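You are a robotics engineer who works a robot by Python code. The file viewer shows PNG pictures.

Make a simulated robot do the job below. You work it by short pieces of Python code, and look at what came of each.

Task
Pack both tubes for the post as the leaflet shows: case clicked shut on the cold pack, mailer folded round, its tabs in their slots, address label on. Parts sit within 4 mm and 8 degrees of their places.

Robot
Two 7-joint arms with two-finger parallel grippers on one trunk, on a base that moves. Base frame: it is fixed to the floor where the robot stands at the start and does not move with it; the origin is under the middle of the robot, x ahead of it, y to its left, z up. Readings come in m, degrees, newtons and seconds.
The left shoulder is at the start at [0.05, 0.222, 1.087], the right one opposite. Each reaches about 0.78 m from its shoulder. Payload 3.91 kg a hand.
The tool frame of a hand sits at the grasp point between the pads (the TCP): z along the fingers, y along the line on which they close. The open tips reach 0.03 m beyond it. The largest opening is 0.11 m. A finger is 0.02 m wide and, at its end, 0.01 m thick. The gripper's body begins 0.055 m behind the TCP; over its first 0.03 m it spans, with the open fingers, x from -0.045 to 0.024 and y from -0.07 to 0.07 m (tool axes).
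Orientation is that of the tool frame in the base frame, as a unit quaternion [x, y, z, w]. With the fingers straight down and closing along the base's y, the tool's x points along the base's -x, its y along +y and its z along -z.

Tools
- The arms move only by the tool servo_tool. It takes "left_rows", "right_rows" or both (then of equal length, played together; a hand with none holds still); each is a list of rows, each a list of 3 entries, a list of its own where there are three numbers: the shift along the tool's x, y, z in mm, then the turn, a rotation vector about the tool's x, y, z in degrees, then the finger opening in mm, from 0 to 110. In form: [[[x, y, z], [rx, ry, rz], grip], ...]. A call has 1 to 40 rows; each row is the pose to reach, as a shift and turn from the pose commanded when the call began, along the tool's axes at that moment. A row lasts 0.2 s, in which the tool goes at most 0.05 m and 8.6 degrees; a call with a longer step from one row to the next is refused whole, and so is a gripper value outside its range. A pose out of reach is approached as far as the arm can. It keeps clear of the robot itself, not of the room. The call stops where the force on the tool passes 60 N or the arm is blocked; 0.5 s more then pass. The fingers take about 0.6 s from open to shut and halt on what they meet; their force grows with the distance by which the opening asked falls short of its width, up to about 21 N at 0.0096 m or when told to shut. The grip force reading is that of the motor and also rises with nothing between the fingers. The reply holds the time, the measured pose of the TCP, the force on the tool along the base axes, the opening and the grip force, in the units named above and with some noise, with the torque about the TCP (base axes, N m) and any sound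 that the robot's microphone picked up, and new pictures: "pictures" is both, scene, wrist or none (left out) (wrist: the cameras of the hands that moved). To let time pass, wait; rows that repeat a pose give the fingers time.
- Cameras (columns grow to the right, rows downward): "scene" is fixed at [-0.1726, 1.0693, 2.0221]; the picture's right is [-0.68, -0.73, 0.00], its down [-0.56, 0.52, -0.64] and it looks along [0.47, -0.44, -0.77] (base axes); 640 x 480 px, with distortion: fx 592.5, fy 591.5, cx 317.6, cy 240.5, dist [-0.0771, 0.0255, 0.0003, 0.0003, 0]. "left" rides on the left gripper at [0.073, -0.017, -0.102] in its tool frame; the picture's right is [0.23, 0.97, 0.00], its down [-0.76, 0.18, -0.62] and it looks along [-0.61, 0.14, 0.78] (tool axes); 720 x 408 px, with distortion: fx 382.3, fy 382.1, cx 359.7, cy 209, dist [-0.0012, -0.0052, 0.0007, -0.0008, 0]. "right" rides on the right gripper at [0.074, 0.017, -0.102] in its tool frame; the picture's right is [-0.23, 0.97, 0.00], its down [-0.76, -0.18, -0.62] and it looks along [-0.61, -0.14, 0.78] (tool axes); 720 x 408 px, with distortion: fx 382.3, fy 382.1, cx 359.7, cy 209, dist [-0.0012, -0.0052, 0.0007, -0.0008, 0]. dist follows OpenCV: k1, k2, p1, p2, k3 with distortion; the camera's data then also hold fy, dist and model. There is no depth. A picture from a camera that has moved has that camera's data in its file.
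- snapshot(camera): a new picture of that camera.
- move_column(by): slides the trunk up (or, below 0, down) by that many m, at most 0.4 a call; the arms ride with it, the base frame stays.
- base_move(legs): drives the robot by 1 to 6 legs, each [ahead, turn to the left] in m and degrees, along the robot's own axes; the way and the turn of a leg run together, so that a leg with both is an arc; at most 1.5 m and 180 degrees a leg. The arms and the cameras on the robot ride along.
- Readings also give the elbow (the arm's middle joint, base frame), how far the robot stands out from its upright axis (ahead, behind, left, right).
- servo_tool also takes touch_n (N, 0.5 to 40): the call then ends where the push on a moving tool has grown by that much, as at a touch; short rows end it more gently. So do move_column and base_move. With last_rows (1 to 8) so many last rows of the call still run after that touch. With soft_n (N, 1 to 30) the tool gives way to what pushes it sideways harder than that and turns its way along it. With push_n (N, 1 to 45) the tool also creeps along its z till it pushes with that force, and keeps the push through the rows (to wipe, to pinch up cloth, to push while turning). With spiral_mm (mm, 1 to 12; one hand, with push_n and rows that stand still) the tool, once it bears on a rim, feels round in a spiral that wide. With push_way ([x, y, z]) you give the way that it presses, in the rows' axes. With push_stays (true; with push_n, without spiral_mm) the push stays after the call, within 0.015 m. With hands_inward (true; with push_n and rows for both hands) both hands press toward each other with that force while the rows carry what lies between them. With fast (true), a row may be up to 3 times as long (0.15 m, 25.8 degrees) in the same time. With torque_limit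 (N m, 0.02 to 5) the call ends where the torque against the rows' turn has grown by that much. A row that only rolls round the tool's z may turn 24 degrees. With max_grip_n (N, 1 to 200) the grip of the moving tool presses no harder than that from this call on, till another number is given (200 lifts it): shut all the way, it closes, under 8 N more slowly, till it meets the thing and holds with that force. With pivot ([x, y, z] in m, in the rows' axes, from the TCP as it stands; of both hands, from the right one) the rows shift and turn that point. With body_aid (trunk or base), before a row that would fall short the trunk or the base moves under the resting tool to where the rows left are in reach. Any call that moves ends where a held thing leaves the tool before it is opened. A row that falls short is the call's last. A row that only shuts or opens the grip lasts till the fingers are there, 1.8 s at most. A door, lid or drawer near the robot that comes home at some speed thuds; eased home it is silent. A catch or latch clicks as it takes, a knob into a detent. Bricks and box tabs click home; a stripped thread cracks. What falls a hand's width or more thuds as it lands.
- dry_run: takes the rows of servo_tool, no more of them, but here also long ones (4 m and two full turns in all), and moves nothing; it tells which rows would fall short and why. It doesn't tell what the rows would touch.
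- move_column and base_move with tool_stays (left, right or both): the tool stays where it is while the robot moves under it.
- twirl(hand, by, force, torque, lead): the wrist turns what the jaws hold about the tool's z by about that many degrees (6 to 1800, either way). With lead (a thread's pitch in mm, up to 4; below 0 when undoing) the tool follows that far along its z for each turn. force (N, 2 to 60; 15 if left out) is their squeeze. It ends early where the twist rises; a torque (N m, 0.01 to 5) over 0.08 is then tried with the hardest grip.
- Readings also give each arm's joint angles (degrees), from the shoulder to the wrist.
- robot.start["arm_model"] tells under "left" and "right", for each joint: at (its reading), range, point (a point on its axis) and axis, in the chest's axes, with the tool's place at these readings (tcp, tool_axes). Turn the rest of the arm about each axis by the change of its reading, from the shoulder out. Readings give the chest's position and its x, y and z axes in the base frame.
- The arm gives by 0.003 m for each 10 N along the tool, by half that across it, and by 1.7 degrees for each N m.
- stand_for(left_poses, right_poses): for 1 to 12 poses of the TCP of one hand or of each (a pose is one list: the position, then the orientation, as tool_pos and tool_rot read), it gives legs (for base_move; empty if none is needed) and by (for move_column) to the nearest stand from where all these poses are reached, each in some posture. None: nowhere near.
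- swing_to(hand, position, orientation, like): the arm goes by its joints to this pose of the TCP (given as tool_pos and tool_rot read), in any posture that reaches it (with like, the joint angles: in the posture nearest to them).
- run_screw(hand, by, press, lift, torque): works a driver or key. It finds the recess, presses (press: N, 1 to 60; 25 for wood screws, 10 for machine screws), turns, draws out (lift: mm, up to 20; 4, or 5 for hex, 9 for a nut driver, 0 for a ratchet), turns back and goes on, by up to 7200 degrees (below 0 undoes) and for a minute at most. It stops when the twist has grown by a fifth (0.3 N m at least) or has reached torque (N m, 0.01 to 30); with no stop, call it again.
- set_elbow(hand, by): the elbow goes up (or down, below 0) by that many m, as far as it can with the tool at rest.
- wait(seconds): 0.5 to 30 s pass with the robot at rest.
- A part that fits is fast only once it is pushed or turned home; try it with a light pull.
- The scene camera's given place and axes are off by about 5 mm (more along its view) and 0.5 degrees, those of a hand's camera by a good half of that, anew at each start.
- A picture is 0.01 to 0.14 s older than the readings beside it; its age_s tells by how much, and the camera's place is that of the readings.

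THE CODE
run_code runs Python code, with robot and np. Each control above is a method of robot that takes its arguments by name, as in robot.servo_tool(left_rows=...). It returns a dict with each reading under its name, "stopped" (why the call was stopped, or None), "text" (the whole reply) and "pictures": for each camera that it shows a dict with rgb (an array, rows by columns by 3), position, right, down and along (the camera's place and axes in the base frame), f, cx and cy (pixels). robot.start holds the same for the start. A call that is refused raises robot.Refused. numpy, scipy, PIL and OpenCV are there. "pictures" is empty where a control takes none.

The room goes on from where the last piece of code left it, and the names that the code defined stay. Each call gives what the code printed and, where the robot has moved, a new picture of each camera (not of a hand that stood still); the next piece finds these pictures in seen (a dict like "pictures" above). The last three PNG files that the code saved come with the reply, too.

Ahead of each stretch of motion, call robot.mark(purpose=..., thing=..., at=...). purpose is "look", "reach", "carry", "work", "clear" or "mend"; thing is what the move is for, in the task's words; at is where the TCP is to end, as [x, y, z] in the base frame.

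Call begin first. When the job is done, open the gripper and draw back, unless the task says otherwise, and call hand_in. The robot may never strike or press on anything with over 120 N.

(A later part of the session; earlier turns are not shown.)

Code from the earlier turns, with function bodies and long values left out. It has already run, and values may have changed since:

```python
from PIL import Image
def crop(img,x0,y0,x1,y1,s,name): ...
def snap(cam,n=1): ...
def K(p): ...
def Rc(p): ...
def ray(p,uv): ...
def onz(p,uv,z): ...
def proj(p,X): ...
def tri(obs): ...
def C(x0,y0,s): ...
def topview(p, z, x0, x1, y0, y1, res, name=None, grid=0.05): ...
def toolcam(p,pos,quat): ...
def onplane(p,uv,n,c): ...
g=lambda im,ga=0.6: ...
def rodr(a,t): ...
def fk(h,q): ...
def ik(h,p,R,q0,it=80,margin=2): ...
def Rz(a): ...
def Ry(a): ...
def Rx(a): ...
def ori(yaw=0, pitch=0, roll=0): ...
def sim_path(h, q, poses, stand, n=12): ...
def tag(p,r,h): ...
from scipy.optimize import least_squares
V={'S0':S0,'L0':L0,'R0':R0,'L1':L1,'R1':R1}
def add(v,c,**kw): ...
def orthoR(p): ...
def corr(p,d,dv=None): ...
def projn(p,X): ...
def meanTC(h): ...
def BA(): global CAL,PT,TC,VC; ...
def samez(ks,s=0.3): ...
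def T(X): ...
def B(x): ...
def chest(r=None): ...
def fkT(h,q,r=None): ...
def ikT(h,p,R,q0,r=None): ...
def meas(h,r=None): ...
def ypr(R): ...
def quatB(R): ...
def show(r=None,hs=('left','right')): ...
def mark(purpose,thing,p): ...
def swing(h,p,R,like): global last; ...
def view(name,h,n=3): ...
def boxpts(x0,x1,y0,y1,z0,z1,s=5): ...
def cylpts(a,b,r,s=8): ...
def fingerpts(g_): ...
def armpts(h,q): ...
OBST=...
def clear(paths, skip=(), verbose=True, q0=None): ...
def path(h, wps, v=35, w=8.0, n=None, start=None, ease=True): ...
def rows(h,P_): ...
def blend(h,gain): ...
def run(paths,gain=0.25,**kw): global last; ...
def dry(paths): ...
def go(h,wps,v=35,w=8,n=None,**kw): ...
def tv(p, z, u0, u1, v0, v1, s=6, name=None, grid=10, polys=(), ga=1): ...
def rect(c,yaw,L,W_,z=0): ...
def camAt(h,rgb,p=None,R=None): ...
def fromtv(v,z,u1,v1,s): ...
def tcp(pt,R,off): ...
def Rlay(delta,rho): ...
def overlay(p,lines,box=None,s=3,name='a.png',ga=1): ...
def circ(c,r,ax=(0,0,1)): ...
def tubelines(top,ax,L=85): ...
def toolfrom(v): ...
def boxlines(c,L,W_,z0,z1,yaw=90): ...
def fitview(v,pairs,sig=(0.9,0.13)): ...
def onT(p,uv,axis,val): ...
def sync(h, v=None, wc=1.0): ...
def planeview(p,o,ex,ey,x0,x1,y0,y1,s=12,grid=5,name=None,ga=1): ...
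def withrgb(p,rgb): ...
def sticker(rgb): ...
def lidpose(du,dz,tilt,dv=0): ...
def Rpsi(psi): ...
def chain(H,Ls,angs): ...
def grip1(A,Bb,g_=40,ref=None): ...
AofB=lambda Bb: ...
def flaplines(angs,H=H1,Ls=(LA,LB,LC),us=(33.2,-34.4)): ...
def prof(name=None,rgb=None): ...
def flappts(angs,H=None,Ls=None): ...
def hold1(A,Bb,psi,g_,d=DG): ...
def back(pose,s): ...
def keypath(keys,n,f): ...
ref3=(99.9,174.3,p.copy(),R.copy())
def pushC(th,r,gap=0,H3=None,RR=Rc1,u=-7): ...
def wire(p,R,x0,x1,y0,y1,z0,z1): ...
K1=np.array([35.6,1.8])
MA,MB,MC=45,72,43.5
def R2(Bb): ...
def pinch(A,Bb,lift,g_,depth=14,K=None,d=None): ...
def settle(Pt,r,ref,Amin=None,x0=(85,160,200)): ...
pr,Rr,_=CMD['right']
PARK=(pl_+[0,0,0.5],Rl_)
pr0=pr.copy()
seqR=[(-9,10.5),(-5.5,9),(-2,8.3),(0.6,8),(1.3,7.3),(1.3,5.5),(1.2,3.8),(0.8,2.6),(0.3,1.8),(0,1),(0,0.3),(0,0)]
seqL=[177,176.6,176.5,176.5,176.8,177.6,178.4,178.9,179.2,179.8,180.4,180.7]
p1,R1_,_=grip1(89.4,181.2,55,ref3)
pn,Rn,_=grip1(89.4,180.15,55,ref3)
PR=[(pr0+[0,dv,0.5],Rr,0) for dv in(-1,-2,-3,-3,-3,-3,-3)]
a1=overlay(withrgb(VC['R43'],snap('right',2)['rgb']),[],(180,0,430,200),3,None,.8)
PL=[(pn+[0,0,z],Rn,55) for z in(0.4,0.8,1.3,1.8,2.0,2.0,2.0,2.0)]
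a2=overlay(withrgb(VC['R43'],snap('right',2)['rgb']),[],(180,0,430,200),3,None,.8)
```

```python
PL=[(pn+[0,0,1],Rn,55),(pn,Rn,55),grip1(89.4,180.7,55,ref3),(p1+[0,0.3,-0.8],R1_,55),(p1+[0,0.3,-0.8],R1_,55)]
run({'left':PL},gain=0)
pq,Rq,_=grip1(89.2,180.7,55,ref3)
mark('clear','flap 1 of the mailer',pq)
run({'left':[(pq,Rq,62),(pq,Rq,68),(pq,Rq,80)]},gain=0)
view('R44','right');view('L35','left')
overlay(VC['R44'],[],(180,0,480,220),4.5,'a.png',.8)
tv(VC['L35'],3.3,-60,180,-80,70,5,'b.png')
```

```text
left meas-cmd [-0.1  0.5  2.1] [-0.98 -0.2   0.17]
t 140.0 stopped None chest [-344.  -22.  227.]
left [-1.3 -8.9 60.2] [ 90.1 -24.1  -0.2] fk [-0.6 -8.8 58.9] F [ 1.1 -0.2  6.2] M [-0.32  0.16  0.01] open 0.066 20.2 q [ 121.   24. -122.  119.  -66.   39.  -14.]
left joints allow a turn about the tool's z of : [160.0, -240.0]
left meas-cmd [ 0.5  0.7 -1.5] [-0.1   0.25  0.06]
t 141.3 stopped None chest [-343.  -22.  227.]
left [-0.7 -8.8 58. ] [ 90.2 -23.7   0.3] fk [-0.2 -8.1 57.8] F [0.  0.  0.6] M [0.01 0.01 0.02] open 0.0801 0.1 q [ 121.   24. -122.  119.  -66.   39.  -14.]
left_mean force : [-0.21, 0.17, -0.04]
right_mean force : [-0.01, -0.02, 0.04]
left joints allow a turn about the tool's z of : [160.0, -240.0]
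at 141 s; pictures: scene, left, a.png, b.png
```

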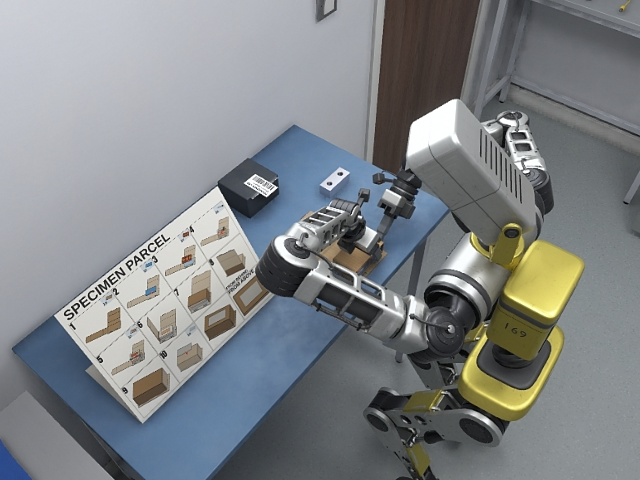

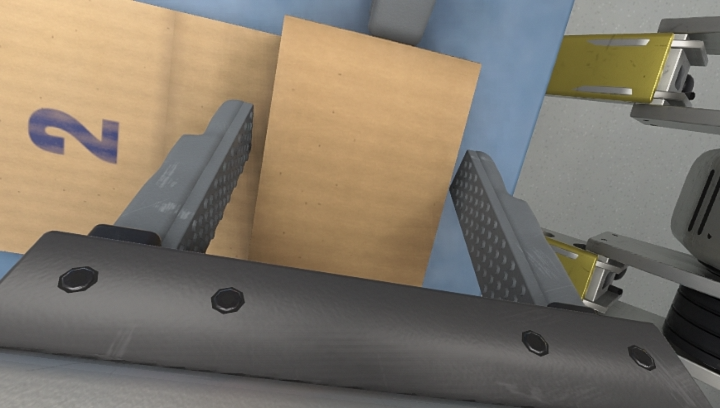

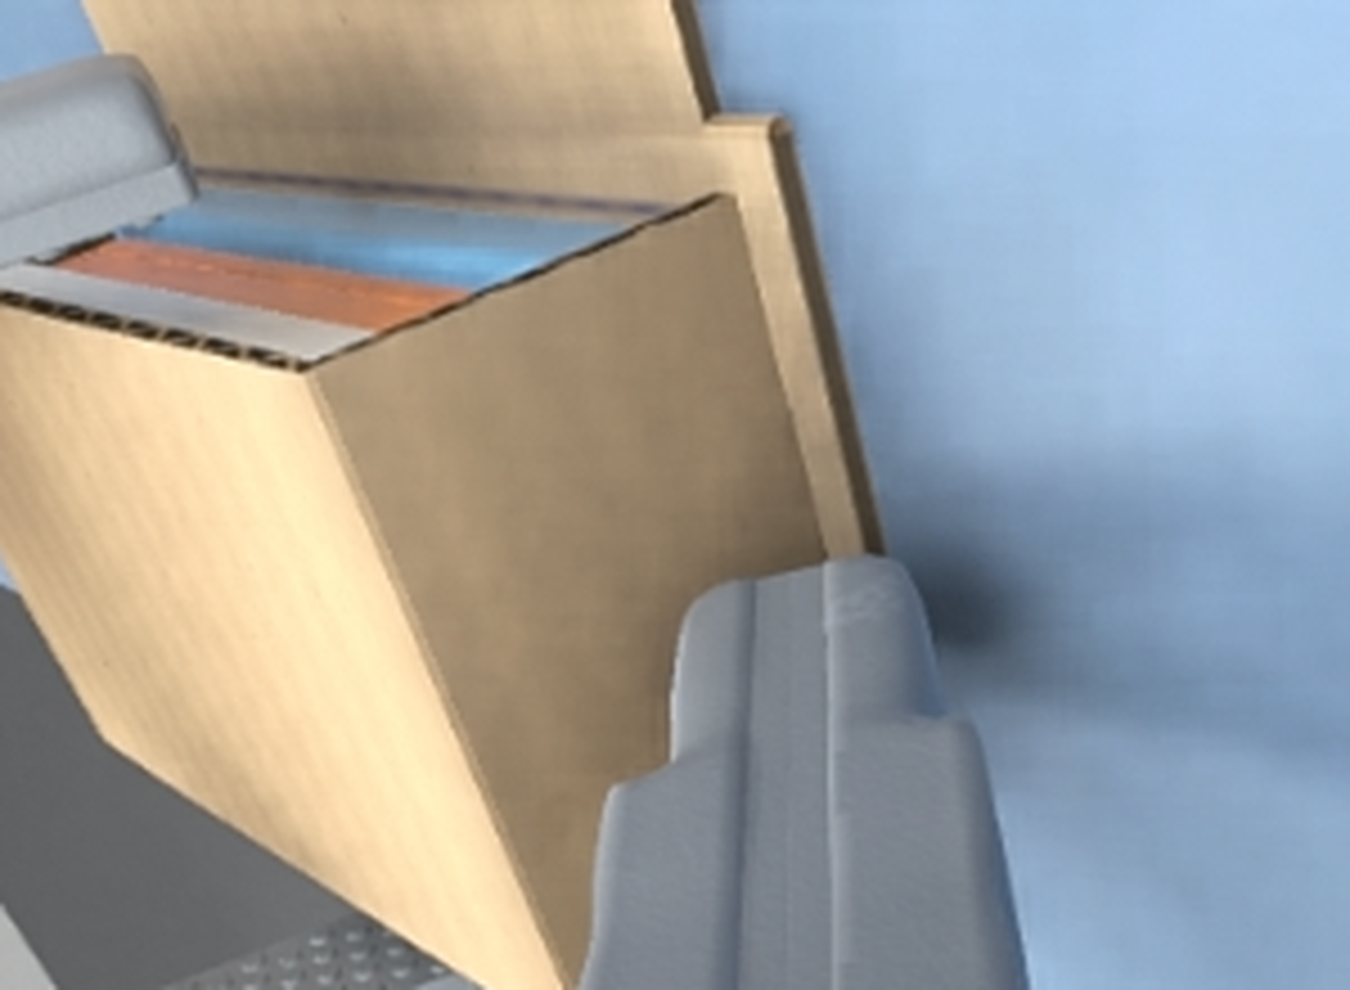

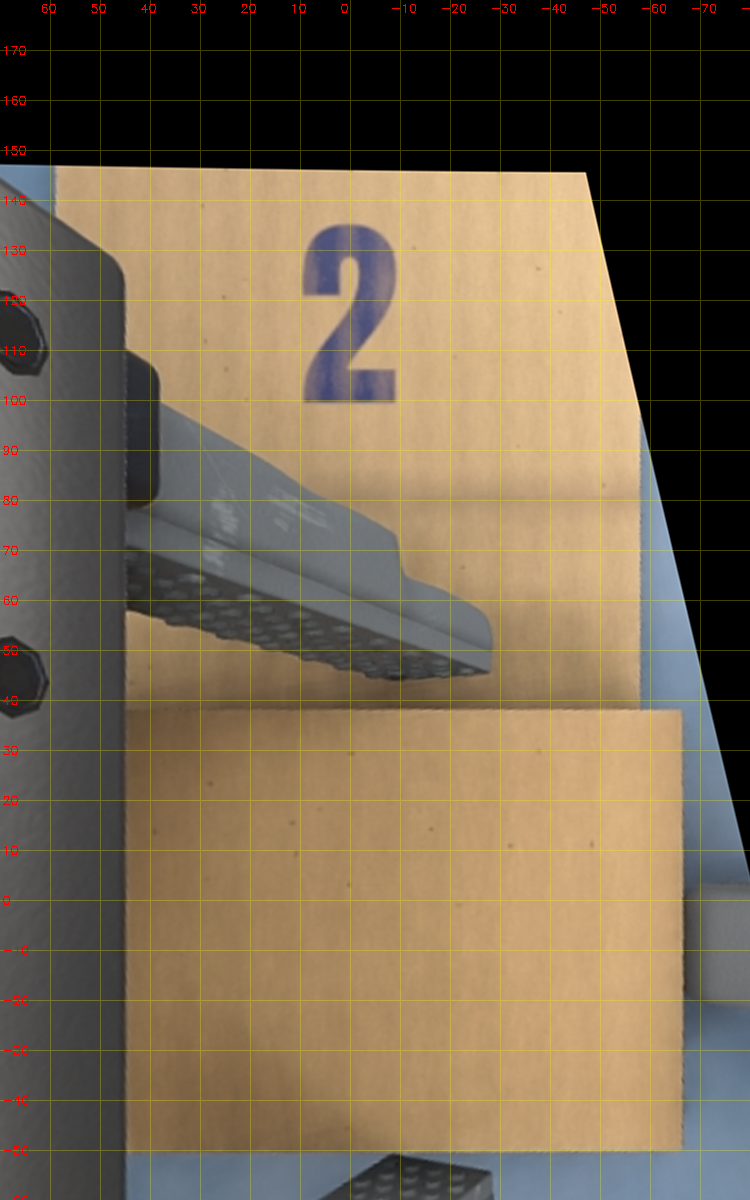

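```python
import inspect
from PIL import Image
s=snap('scene',4);vl=view('L36','left');vr=view('R45','right')
Image.fromarray(s['rgb']).resize((1280,960),Image.LANCZOS).save('s.png')
Image.fromarray(vl['rgb']).resize((1440,816),Image.LANCZOS).save('l.png')
Image.fromarray(vr['rgb']).resize((1440,816),Image.LANCZOS).save('r.png')
print(list(V.keys()))
```

```text
['S0', 'L0', 'R0', 'L1', 'R1', 'L2', 'L3', 'R3', 'L4', 'L5', 'L6', 'L7', 'R4', 'R5', 'L8', 'R6', 'R7', 'R8', 'R9', 'R10', 'L9', 'R11', 'L10', 'R12', 'L11', 'R13', 'L12', 'R14', 'L13', 'R15', 'R16', 'L14', 'R17', 'L15', 'R18', 'L16', 'R19', 'L17', 'R20', 'L18', 'R21', 'R22', 'R23', 'L19', 'R24', 'L20', 'R25', 'R26', 'R27', 'R28', 'R29', 'R30', 'R31', 'L22', 'L23', 'R32', 'L24', 'R33', 'L25', 'R34', 'L26', 'R35', 'L27', 'L28', 'L29', 'R36', 'L30', 'R37', 'L31', 'R38', 'L32', 'R39', 'L33', 'R40', 'L34', 'R41', 'R42', 'R43', 'R44', 'L35', 'L36', 'R45']
at 141 s; pictures: s.png, l.png, r.png
```

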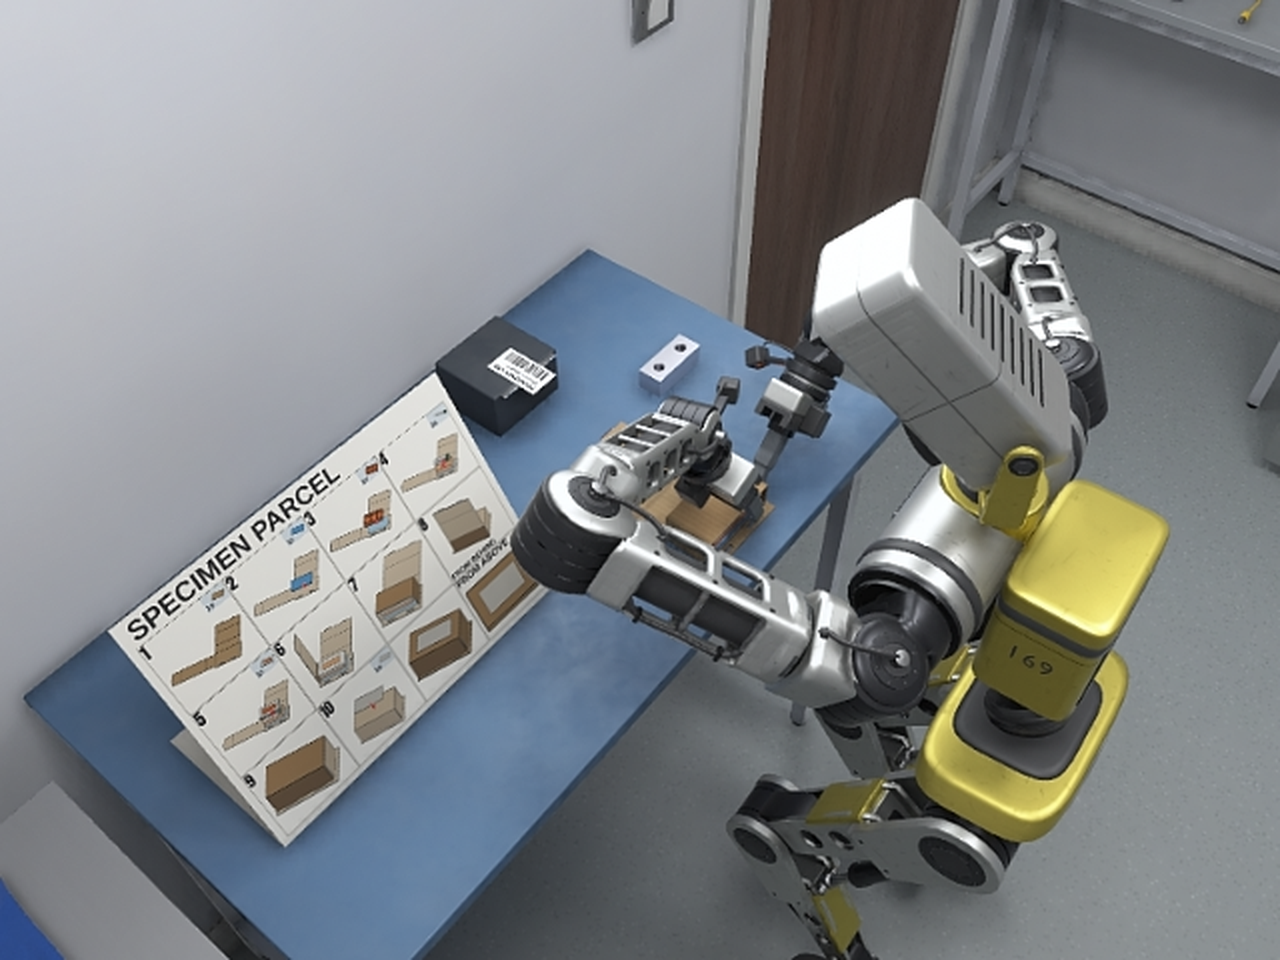

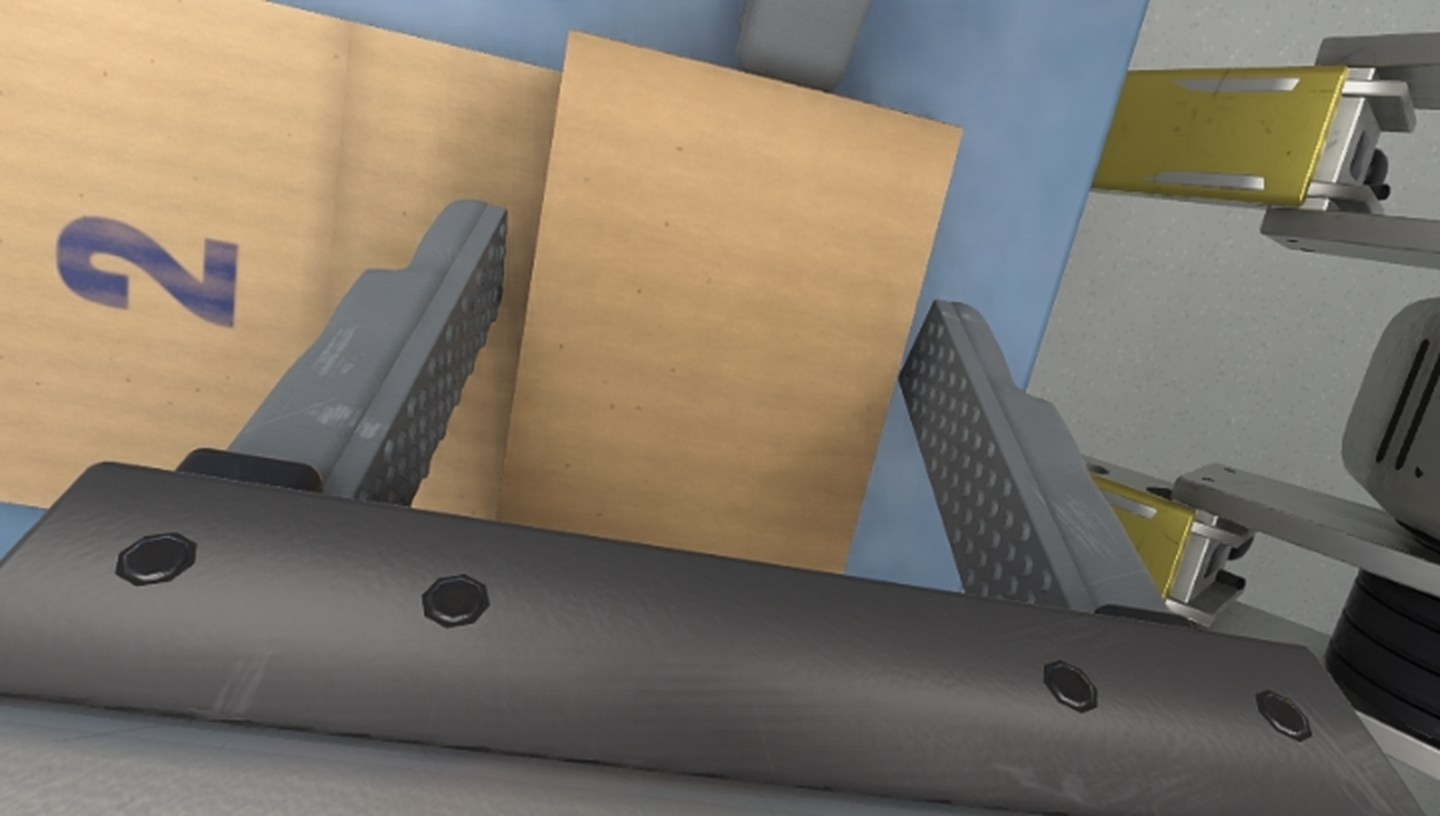

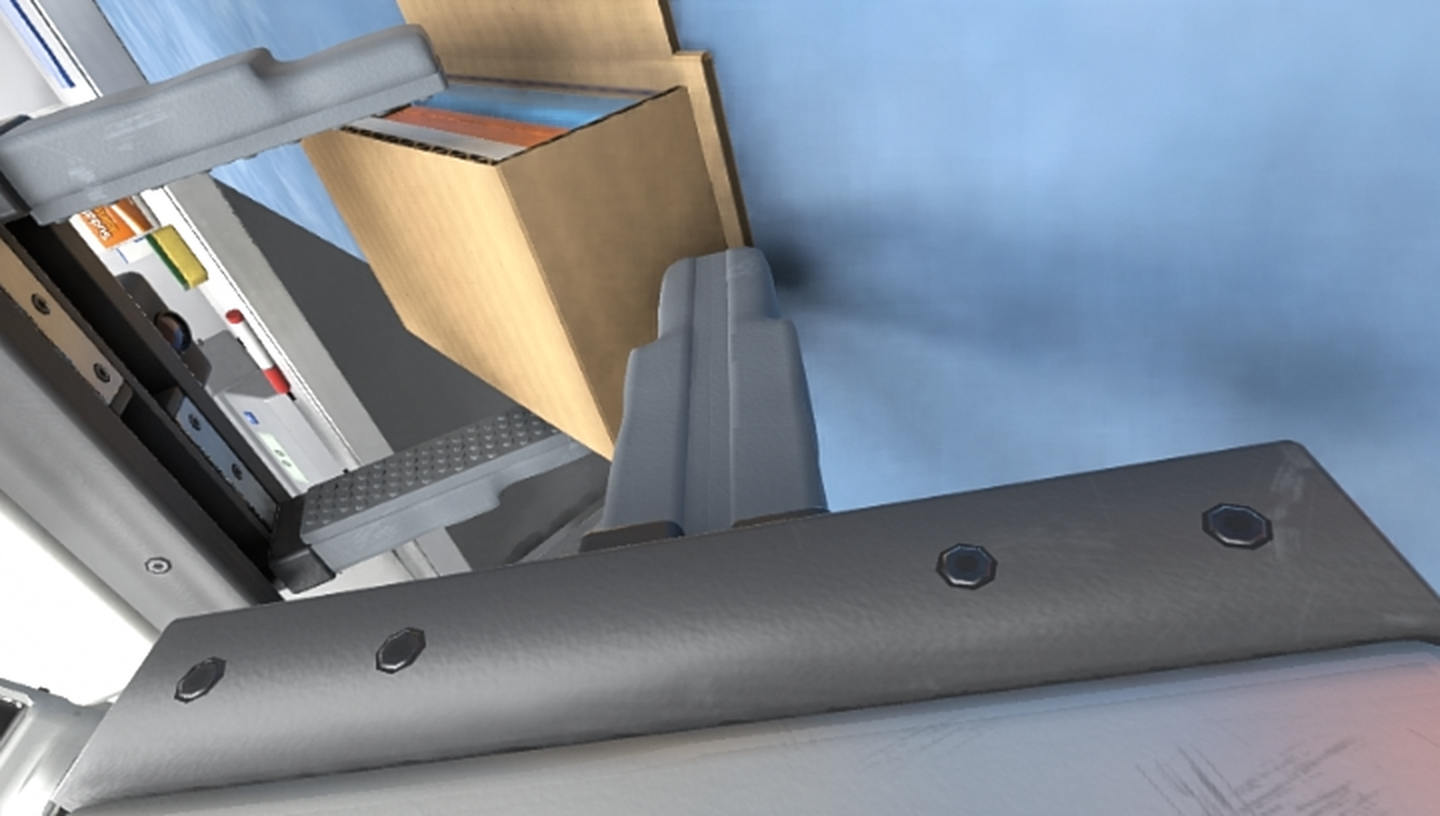

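```python
tv(VC['L36'],3.3,20,210,-80,80,5,'a.png',polys=[[(35.6,-57.9),(196,-57.9),(196,58.9),(35.6,58.9)]])
VL,VR=58.9,-57.9
DG=60.0
def pose2(h,A,Bb,lean,rot,sq,dz=-0.7):
    # inner tip edge's middle on the side edge of panel B
    P_=chain(K1,[MA,DG],[A,Bb])[-1]
    if h=='left':
        R=Ry(-rot)@Rx(-lean)@ori(180);s=1;v=VL-sq
    else:
        R=Ry(-rot)@Rx(lean)@ori(90);s=-1;v=VR+sq
    R0=ori(180) if h=='left' else ori(90)
    off=R0.T@np.array([0,-s*10,-30.])
    return (tcp([P_[0],v,P_[1]+dz],R,off),R,0)
print(K1,MA,MB,MC)
for h in('left','right'):
    p,R,_=pose2(h,60,110,14,20,0);print(h,p,R[:,2])
pl0=pose2('left',0,0,-1,0,-4);pr0=pose2('right',0,0,-1,0,-4)
print(pl0[0],pr0[0])
up=np.array([0,0,12.])
PL=path('left',[((2,-2,88),ori(90,-20),80),((70,45,100),ori(130,-8),30),((132,70,72),ori(172,0),0),(pl0[0]+up,pl0[1],0)],v=30,w=8)
PR=path('right',[((2,-104,46),Rx(42)@ori(175),0),((75,-108,66),Rx(20)@ori(135),0),((132,-80,60),Rx(3)@ori(98),0),(pr0[0]+up,pr0[1],0)],v=30,w=8)
print(len(PL),len(PR))
n=max(len(PL),len(PR))
PL=path('left',[((2,-2,88),ori(90,-20),80),((70,45,100),ori(130,-8),30),((132,70,72),ori(172,0),0),(pl0[0]+up,pl0[1],0)],v=30,w=8,n=n)
PR=path('right',[((2,-104,46),Rx(42)@ori(175),0),((75,-108,66),Rx(20)@ori(135),0),((132,-80,60),Rx(3)@ori(98),0),(pr0[0]+up,pr0[1],0)],v=30,w=8,n=n)
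OBST['stack']=boxpts(-34.4,33.2,-60,60,3,44.8,3)
q=clear({'left':PL,'right':PR})
dry({'left':PL,'right':PR})
keys=np.array([[0,0,-1,0,0],[10,11,5,11,0],[21,29,12,20,0],[40,65,14,20,6],[60,110,14,20,16],[76,147,14,20,20],[84,165,14,20,20]],float)
FL=keypath(keys,24,lambda A,Bb,l,rl,rr:pose2('left',A,Bb,l,rl,1.5));FR=keypath(keys,24,lambda A,Bb,l,rl,rr:pose2('right',A,Bb,l,rr,1.5))
for i in range(0,24,4):
    q=clear({'left':FL[i:i+4],'right':FR[i:i+4]},q0=q)
print([j['range'] for j in robot.start['arm_model']['right']['joints']] if 'joints' in robot.start['arm_model']['right'] else robot.start['arm_model']['right'])
```

```text
[35.6  1.8] 45 72 43.5
left [ 28.45   75.861 121.533] [ 0.332 -0.242 -0.912]
right [ 28.45  -74.861 121.533] [ 0.332  0.242 -0.912]
[140.6    72.375  31.27 ] [140.6   -71.375  31.27 ]
15 15
{'l -ikerr': (-0.1, 14), 'l fing/table': (15.6, 14), 'l fing/stack': (5.9, 0), 'r -ikerr': (-0.1, 14), 'r fing/table': (15.0, 0), 'r fing/stack': (10.8, 0), 'r body/table': (43.5, 0), 'hands': (34.4, 14)} {'left': [123.0, 7.0, -140.0, 84.0, -45.0, 58.0, 45.0], 'right': [91.0, 22.0, -90.0, 85.0, 91.0, -91.0, -24.0]}
every row is in reach
{'l -ikerr': (-0.1, 3), 'l fing/table': (9.2, 0), 'r -ikerr': (-0.2, 0), 'r fing/table': (9.9, 0), 'hands': (34.9, 0)} {'left': [136.0, 15.0, -145.0, 108.0, -64.0, 29.0, 62.0], 'right': [90.0, 30.0, -84.0, 91.0, 95.0, -85.0, -26.0]}
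{'l -ikerr': (-0.2, 2), 'l fing/table': (46.6, 0), 'r -ikerr': (-0.2, 0), 'r fing/table': (49.7, 0)} {'left': [142.0, 20.0, -143.0, 115.0, -62.0, 30.0, 62.0], 'right': [93.0, 34.0, -82.0, 102.0, 95.0, -84.0, -20.0]}
{'l -ikerr': (-0.2, 0), 'r -ikerr': (-0.0, 3)} {'left': [148.0, 22.0, -143.0, 122.0, -61.0, 30.0, 65.0], 'right': [95.0, 38.0, -81.0, 115.0, 91.0, -84.0, -10.0]}
{'l -ikerr': (-0.0, 3), 'l fing/stack': (45.6, 3), 'r -ikerr': (-0.0, 3), 'r fing/stack': (45.8, 3)} {'left': [154.0, 21.0, -144.0, 130.0, -63.0, 27.0, 71.0], 'right': [97.0, 39.0, -81.0, 128.0, 86.0, -83.0, -0.0]}
{'l -ikerr': (-0.1, 3), 'l fing/stack': (30.9, 3), 'r -ikerr': (-0.0, 3), 'r fing/stack': (30.6, 3)} {'left': [157.0, 19.0, -145.0, 137.0, -73.0, 23.0, 84.0], 'right': [96.0, 39.0, -83.0, 137.0, 80.0, -83.0, 9.0]}
{'l -ikerr': (-0.2, 1), 'l fing/stack': (12.3, 3), 'r -ikerr': (-0.1, 2), 'r fing/stack': (12.1, 3)} {'left': [155.0, 18.0, -145.0, 142.0, -89.0, 21.0, 100.0], 'right': [94.0, 39.0, -85.0, 141.0, 75.0, -83.0, 14.0]}
{'at': [120.42, 5.08, -70.18, 78.87, -61.61, 115.16, -94.29], 'range': [[-66.0, 170.0], [-23.0, 147.0], [-147.0, 147.0], [2.0, 144.0], [-164.0, 164.0], [-115.0, 115.0], [-172.0, 172.0]], 'point': [[0.05, -0.1578, 0.0], [0.05, -0.2222, 0.0], [0.1267, -0.2301, 0.045], [0.3036, -0.2298, 0.1568], [0.3271, -0.152, 0.2046], [0.3404, 0.0247, 0.288], [0.3404, 0.0247, 0.233]], 'axis': [[0.0, -1.0, 0.0], [0.5064, 0.0, -0.8623], [0.8589, -0.0885, 0.5044], [-0.5023, -0.3377, 0.796], [0.0679, 0.9024, 0.4256], [-0.9972, 0.075, -0.0001], [0.0001, 0.0005, -1.0]], 'slides': [False, False, False, False, False, False, False], 'tcp': [0.3404, 0.0248, 0.098], 'tool_axes': [[-1.0, 0.0001, -0.0001], [0.0001, 1.0, 0.0005], [0.0001, 0.0005, -1.0]]}
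at 141 s; pictures: scene, a.png
```

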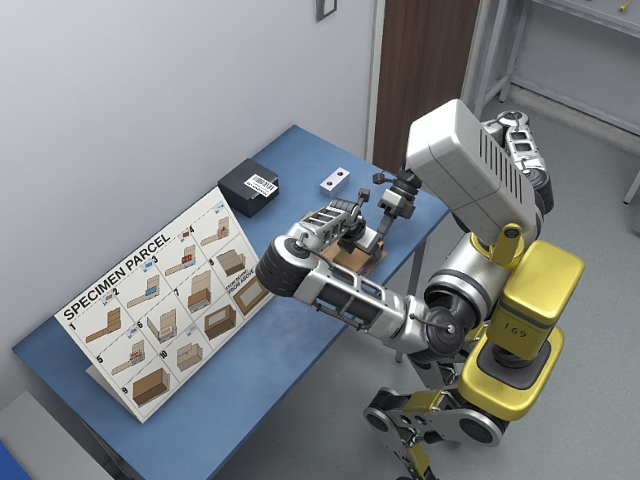

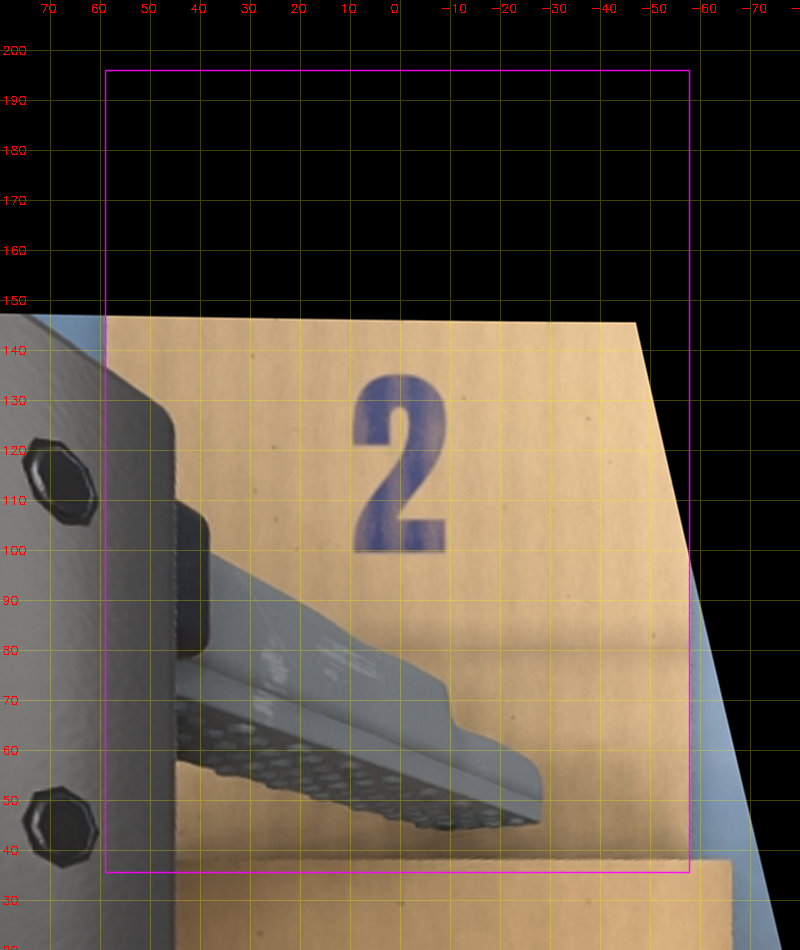

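```python
sync('left','L36');sync('right','R45')
up=np.array([0,0,5.])
pl0=pose2('left',0,0,-1.2,0,-3.5);pr0=pose2('right',0,0,-1.2,0,-3.5)
n=15
PL=path('left',[((1,-1,88),ori(90,-20),80),((70,45,98),ori(130,-8),30),((132,70,66),ori(172,0),0),(pl0[0]+up,pl0[1],0)],v=30,w=8,n=n)
PR=path('right',[((2,-104,46),Rx(42)@ori(175),0),((75,-108,64),Rx(20)@ori(135),0),((132,-80,56),Rx(3)@ori(98),0),(pr0[0]+up,pr0[1],0)],v=30,w=8,n=n)
q=clear({'left':PL,'right':PR})
mark('reach','side edges of the mailer flap 2',pl0[0])
run({'left':PL,'right':PR},gain=0)
view('L37','left');view('R46','right')
pol=[[(35.6,-57.9),(196,-57.9),(196,58.9),(35.6,58.9)]]
tv(VC['L37'],3.3,20,220,-90,90,5,'a.png',polys=pol);tv(VC['R46'],3.3,20,220,-90,90,5,'b.png',polys=pol)
print(toolfrom('L37')[0],toolfrom('R46')[0])
```

```text
sync left [-0.7 -8.7 58.3] [ 90.15 -23.7    0.17]
sync right [ -6.  -90.5  34.2] [-179.89    0.1   -46.99]
{'l -ikerr': (-0.1, 14), 'l fing/table': (8.6, 14), 'l fing/stack': (6.1, 0), 'r -ikerr': (-0.1, 14), 'r fing/table': (8.6, 14), 'r fing/stack': (11.0, 0), 'r body/table': (43.6, 0), 'hands': (32.0, 14)} {'left': [123.0, 6.0, -141.0, 84.0, -45.0, 57.0, 45.0], 'right': [91.0, 22.0, -91.0, 85.0, 90.0, -90.0, -24.0]}
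left meas-cmd [-0.1 -0.1  1.6] [-0.07 -0.31  0.01]
right meas-cmd [ 2.1 -0.6 -0.4] [ 0.3  -0.02 -0.14]
t 144.8 stopped None chest [-343.  -22.  227.]
left [140.5  71.7  37.9] [-180.    -0.3   -1.1] fk [140.5  72.4  36.8] F [-0.1 -0.8  0.1] M [-0.01  0.01  0.01] open 0.0 15.6 q [ 115.   14. -128.   84.  -60.   66.   53.]
right [142.7 -71.3  35.9] [89.9 -0.9 -0. ] fk [142.7 -71.   37.3] F [ 1.3 -0.3 -0.1] M [ 0.01 -0.03 -0.03] open 0.0 16.4 q [ 90.  22. -90.  84.  90. -90. -25.]
left joints allow a turn about the tool's z of : [230.0, -130.0]
right joints allow a turn about the tool's z of : [190.0, -140.0]
[140.746  70.918  38.055] [143.421 -72.152  38.381]
at 145 s; pictures: scene, right, left, a.png, b.png
```

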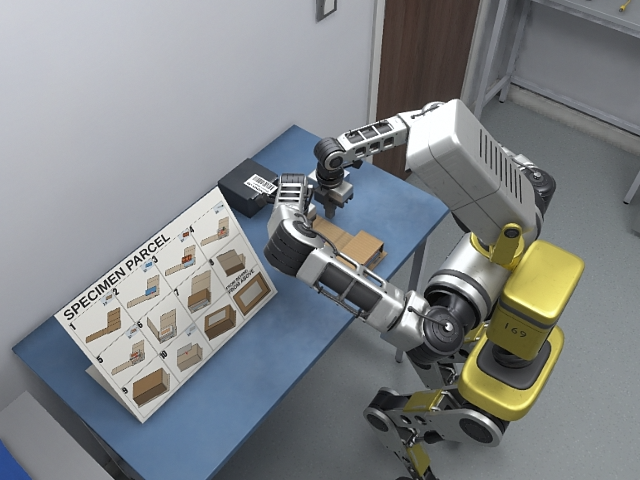

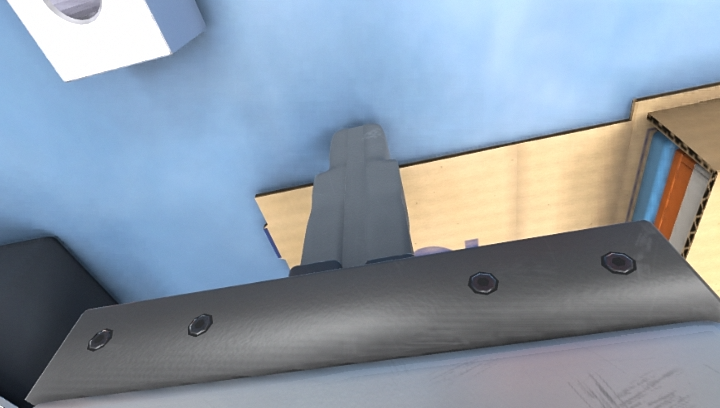

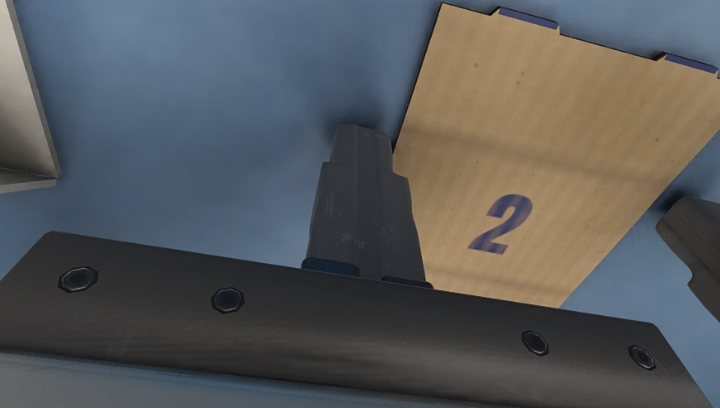

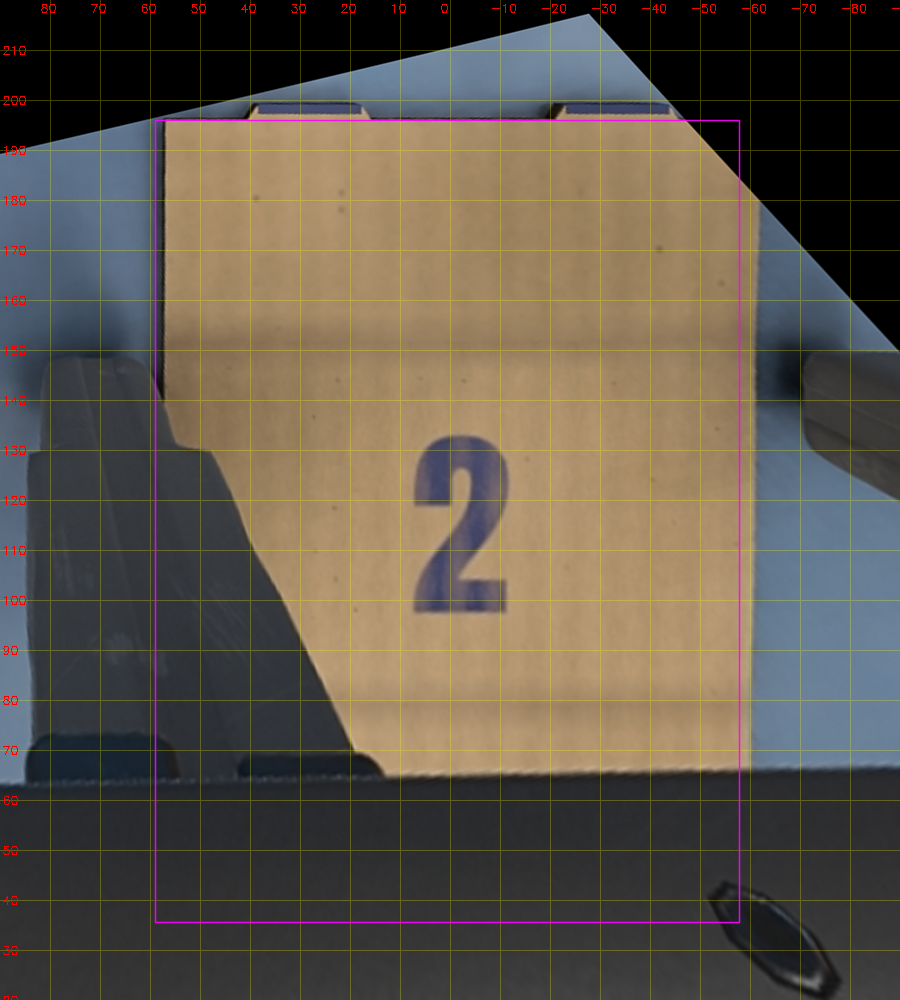

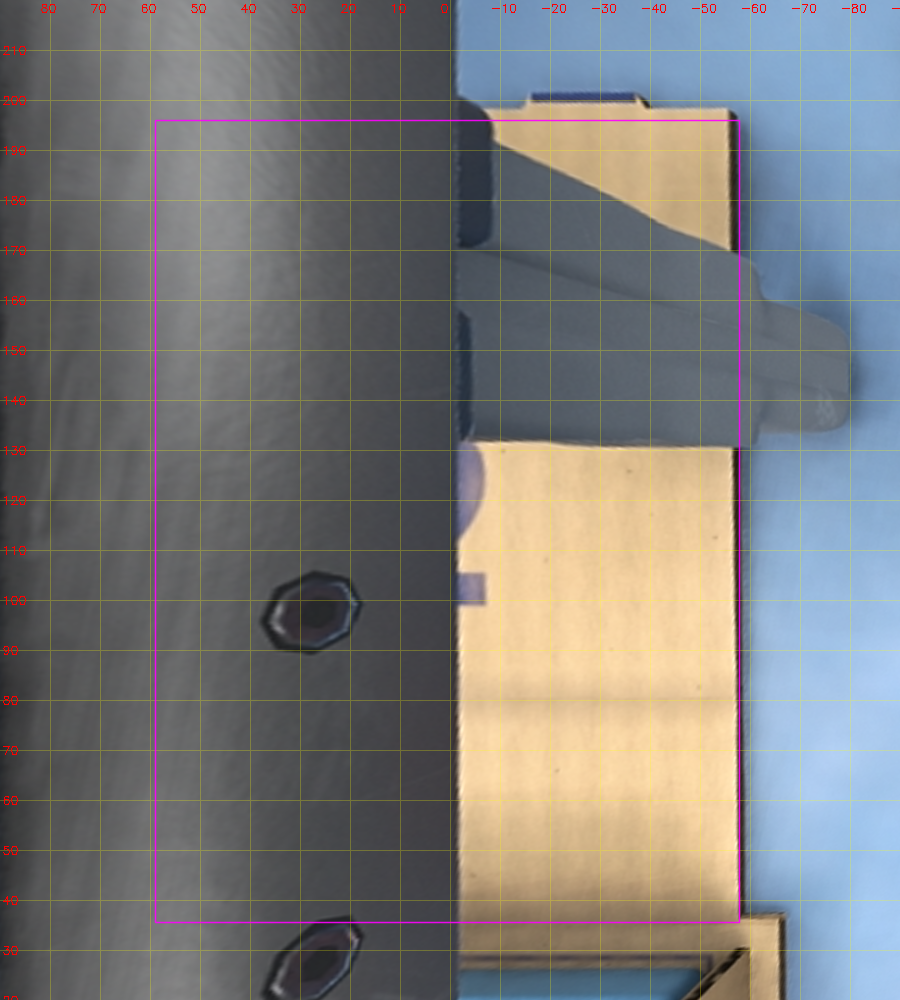

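```python
for i in range(3):
    r=robot.snapshot(camera='left');print(T(r['pictures']['left']['position']).round(2),[k for k in r if k!='pictures'][:8])
crop(g(V['L37']['rgb'],0.7),360,0,720,320,4,'a.png')
crop(V['R46']['rgb'],230,70,720,290,3,'b.png')
```

```text
[213.87  86.1  141.3 ] ['stopped', 'text', 'taken']
[213.87  86.1  141.3 ] ['stopped', 'text', 'taken']
[213.87  86.1  141.3 ] ['stopped', 'text', 'taken']
at 145 s; pictures: a.png, b.png
```

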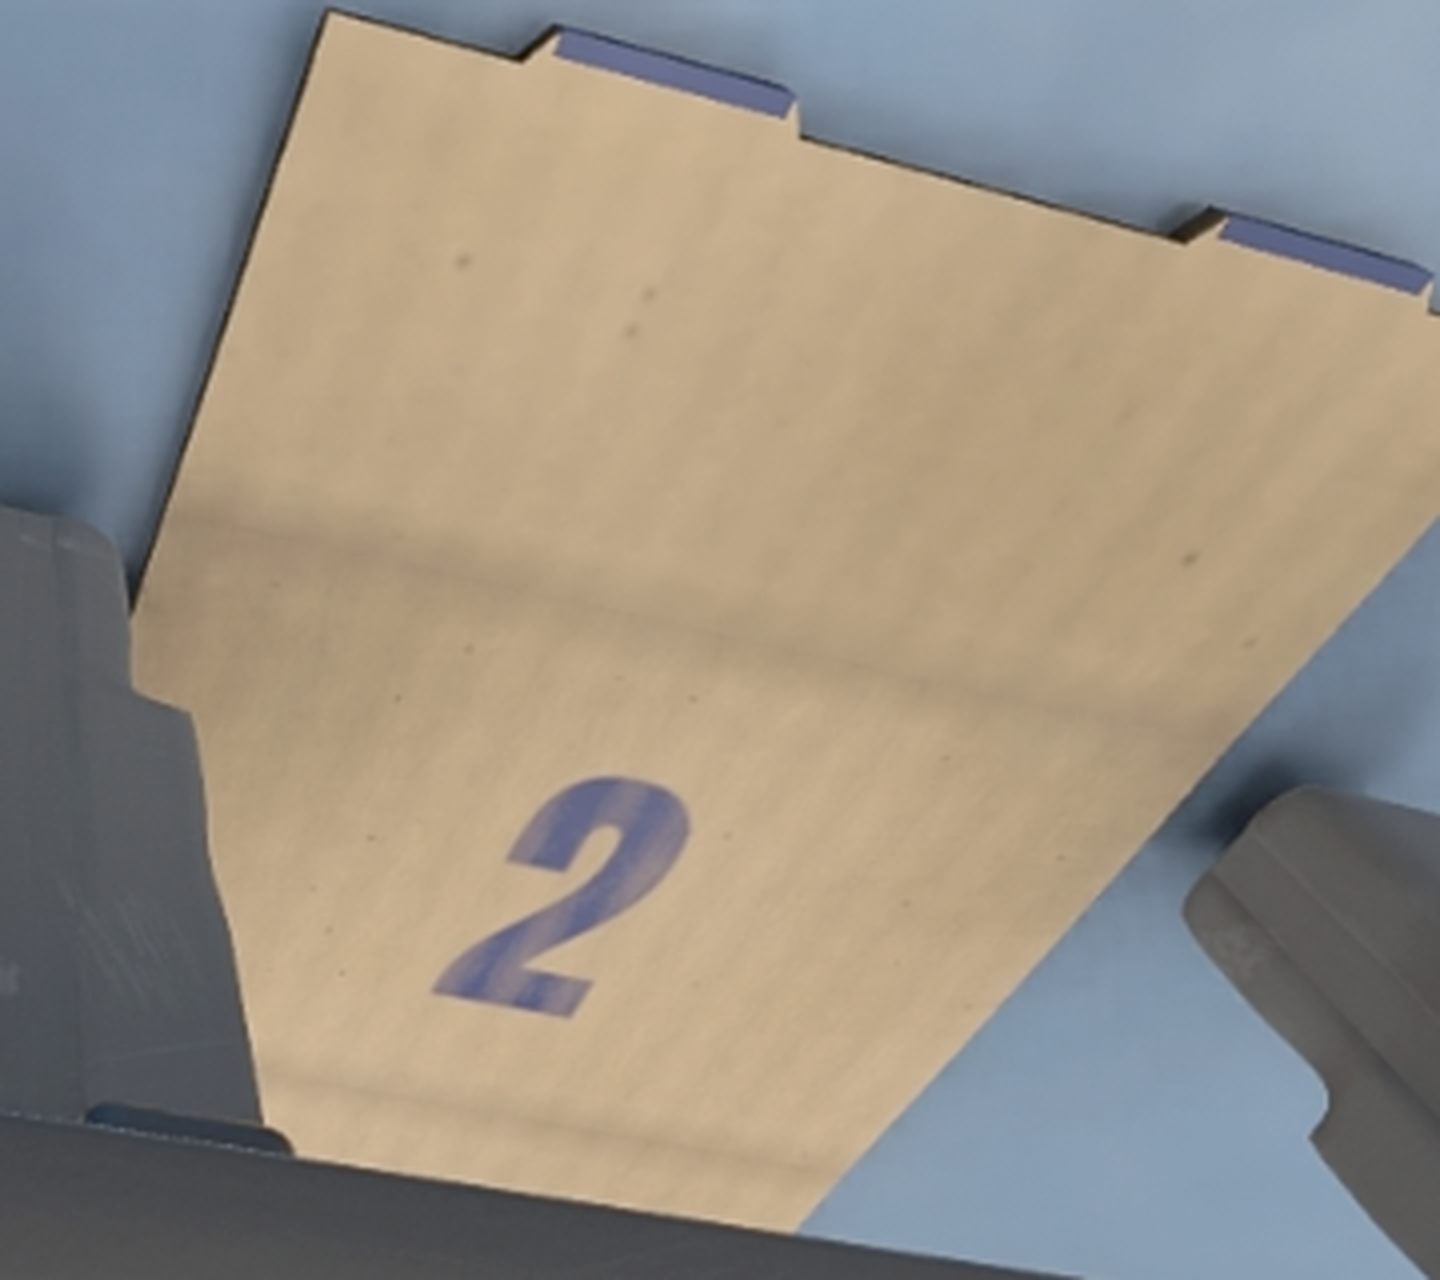

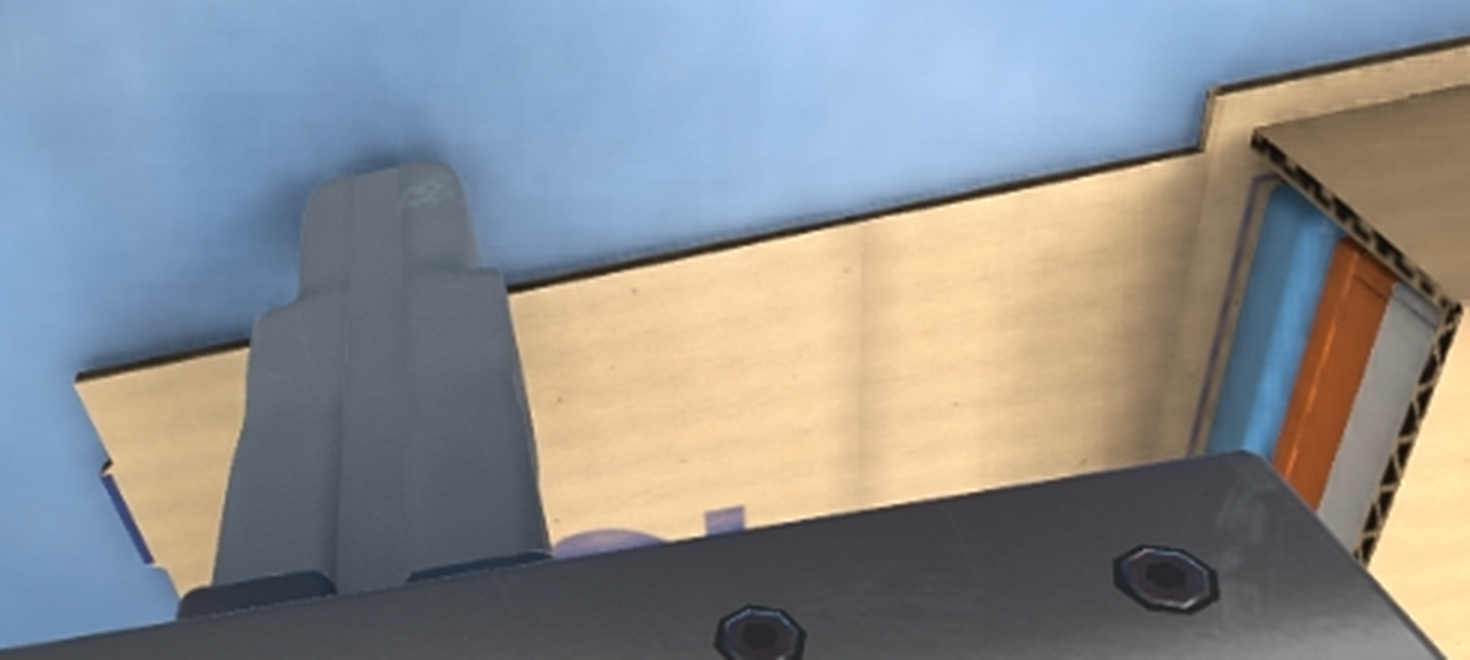

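```python
cl=C(360,0,4);cr=C(230,70,3)
prs={'tabo':(cl(1430,313),cr(111,461)),'tabi':(cl(1183,245),cr(164,567)),'2a':(cl(572,1018),cr(743,506)),'2b':(cl(594,985),cr(706,511))}
for k,(a,b) in prs.items():
    X,e=tri([(VC['L37'],a),(VC['R46'],b)]);print(k,T(X).round(1),e)
# joint fit: flap with slope, width W, both views with small corrections
def fl(x,s,v):  # s along the flap from the hinge
    u0,v0,yaw,sl,cu,W=x[:6]
    return Rz(yaw)@np.array([s,v,0])+[u0,v0,3.3+s*sl/100+cu*(s/100)**2]
def segd(uv,a,b):
    d=(b-a)/np.linalg.norm(b-a);w=np.array(uv)-a;return d[0]*w[1]-d[1]*w[0]
def res(x):
    W=x[5];pL=corr(V['L37'],CAL['left'],x[6:12]);pR=corr(V['R46'],CAL['right'],x[12:18]);L_=x[18];to,ti=x[19:21];s2,s2b,v2=x[21:24]
    pj=lambda p,s,v:projn(p,B(fl(x,s,v))[None])[0]
    o=[pj(pL,L_,W/2)-cl(331,12),pj(pL,L_,to)-cl(521,64),pj(pL,L_,ti)-cl(801,138),pj(pL,L_,-ti)-cl(1183,245),pj(pL,L_,-to)-cl(1430,314),
       pj(pL,s2,v2)-cl(432,993),pj(pL,s2,-v2)-cl(572,1018),pj(pL,s2b,-v2)-cl(594,985),
       pj(pR,L_,-W/2)-cr(75,383),pj(pR,L_,-to)-cr(111,461),pj(pR,L_,-ti)-cr(164,567),pj(pR,s2,-v2)-cr(743,506),pj(pR,s2b,-v2)-cr(706,511),pj(pR,0,-W/2)-cr(1206,152)]
    e=[segd(cl(136,612),pj(pL,100,W/2),pj(pL,120,W/2)),segd(cl(800,1226),pj(pL,25,-W/2),pj(pL,40,-W/2)),segd(cl(1436,522),pj(pL,135,-W/2),pj(pL,150,-W/2)),segd(cr(510,294),pj(pR,85,-W/2),pj(pR,100,-W/2))]
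    return np.r_[np.ravel(o)/.5,np.array(e)/.4,x[6:9]/.9,x[9:12]/.15,x[12:15]/.9,x[15:18]/.15,(x[0]-35.6)/.7,(x[1]-.5)/.7,(W-116.3)/.6,(L_-160.5)/.7]
x0=np.r_[35.6,.5,0,0,0,116.5,np.zeros(12),160.5,42,18,63,69,9]
sol=least_squares(res,x0);x=sol.x;print(x.round(2));print(res(x).round(1))
VC['L37']=corr(V['L37'],CAL['left'],x[6:12]);VC['R46']=corr(V['R46'],CAL['right'],x[12:18])
print('edges at grip',fl(x,105,x[5]/2),fl(x,105,-x[5]/2),'end',fl(x,160,0))
for v in('L37','R46'):p,R=toolfrom(v);print(v,p.round(1),ypr(R).round(2))
overlay(VC['R46'],boxlines((-0.7,-1),102,60,17,38)+boxlines((-0.6,0),120,67.6,3.3,44.8),(560,60,720,280),5,'a.png')
```

```text
tabo [196.6 -42.5   6.9] [0.0, 0.0]
tabi [196.5 -18.2   6.8] [0.1, 0.1]
2a [99.6 -9.6  5.8] [0.1, 0.1]
2b [105.5  -9.7   5.8] [0.0, 0.0]
[ 35.78   0.14  -0.01   3.15  -0.84 116.23  -0.21   0.61  -0.1    0.07  -0.03  -0.05  -0.18  -0.07  -0.11  -0.01   0.04   0.01 160.59  42.29  17.83  63.36
  69.29   9.15]
[ 0.1  0.3 -0.2 -0.2  0.2  0.8  0.8 -0.2 -0.1 -0.5 -0.9 -0.5 -0.5  0.1 -0.3 -0.2 -1.2 -0.7  0.8 -0.3  0.7  0.2 -0.4 -0.4  0.1  0.6 -0.  -0.2 -0.2 -0.4  0.3
  0.7 -0.2  0.7 -0.1  0.4 -0.2 -0.3 -0.2 -0.1 -0.1 -0.1  0.3  0.   0.3 -0.5 -0.1  0.1]
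edges at grip [140.795  58.241   5.684] [140.774 -57.991   5.684] end [195.784   0.115   6.193]
L37 [140.7  71.7  37.9] [179.78  -0.43  -1.11]
R46 [143.1 -72.2  38.2] [89.94 -0.94 -0.11]
at 145 s; pictures: a.png
```

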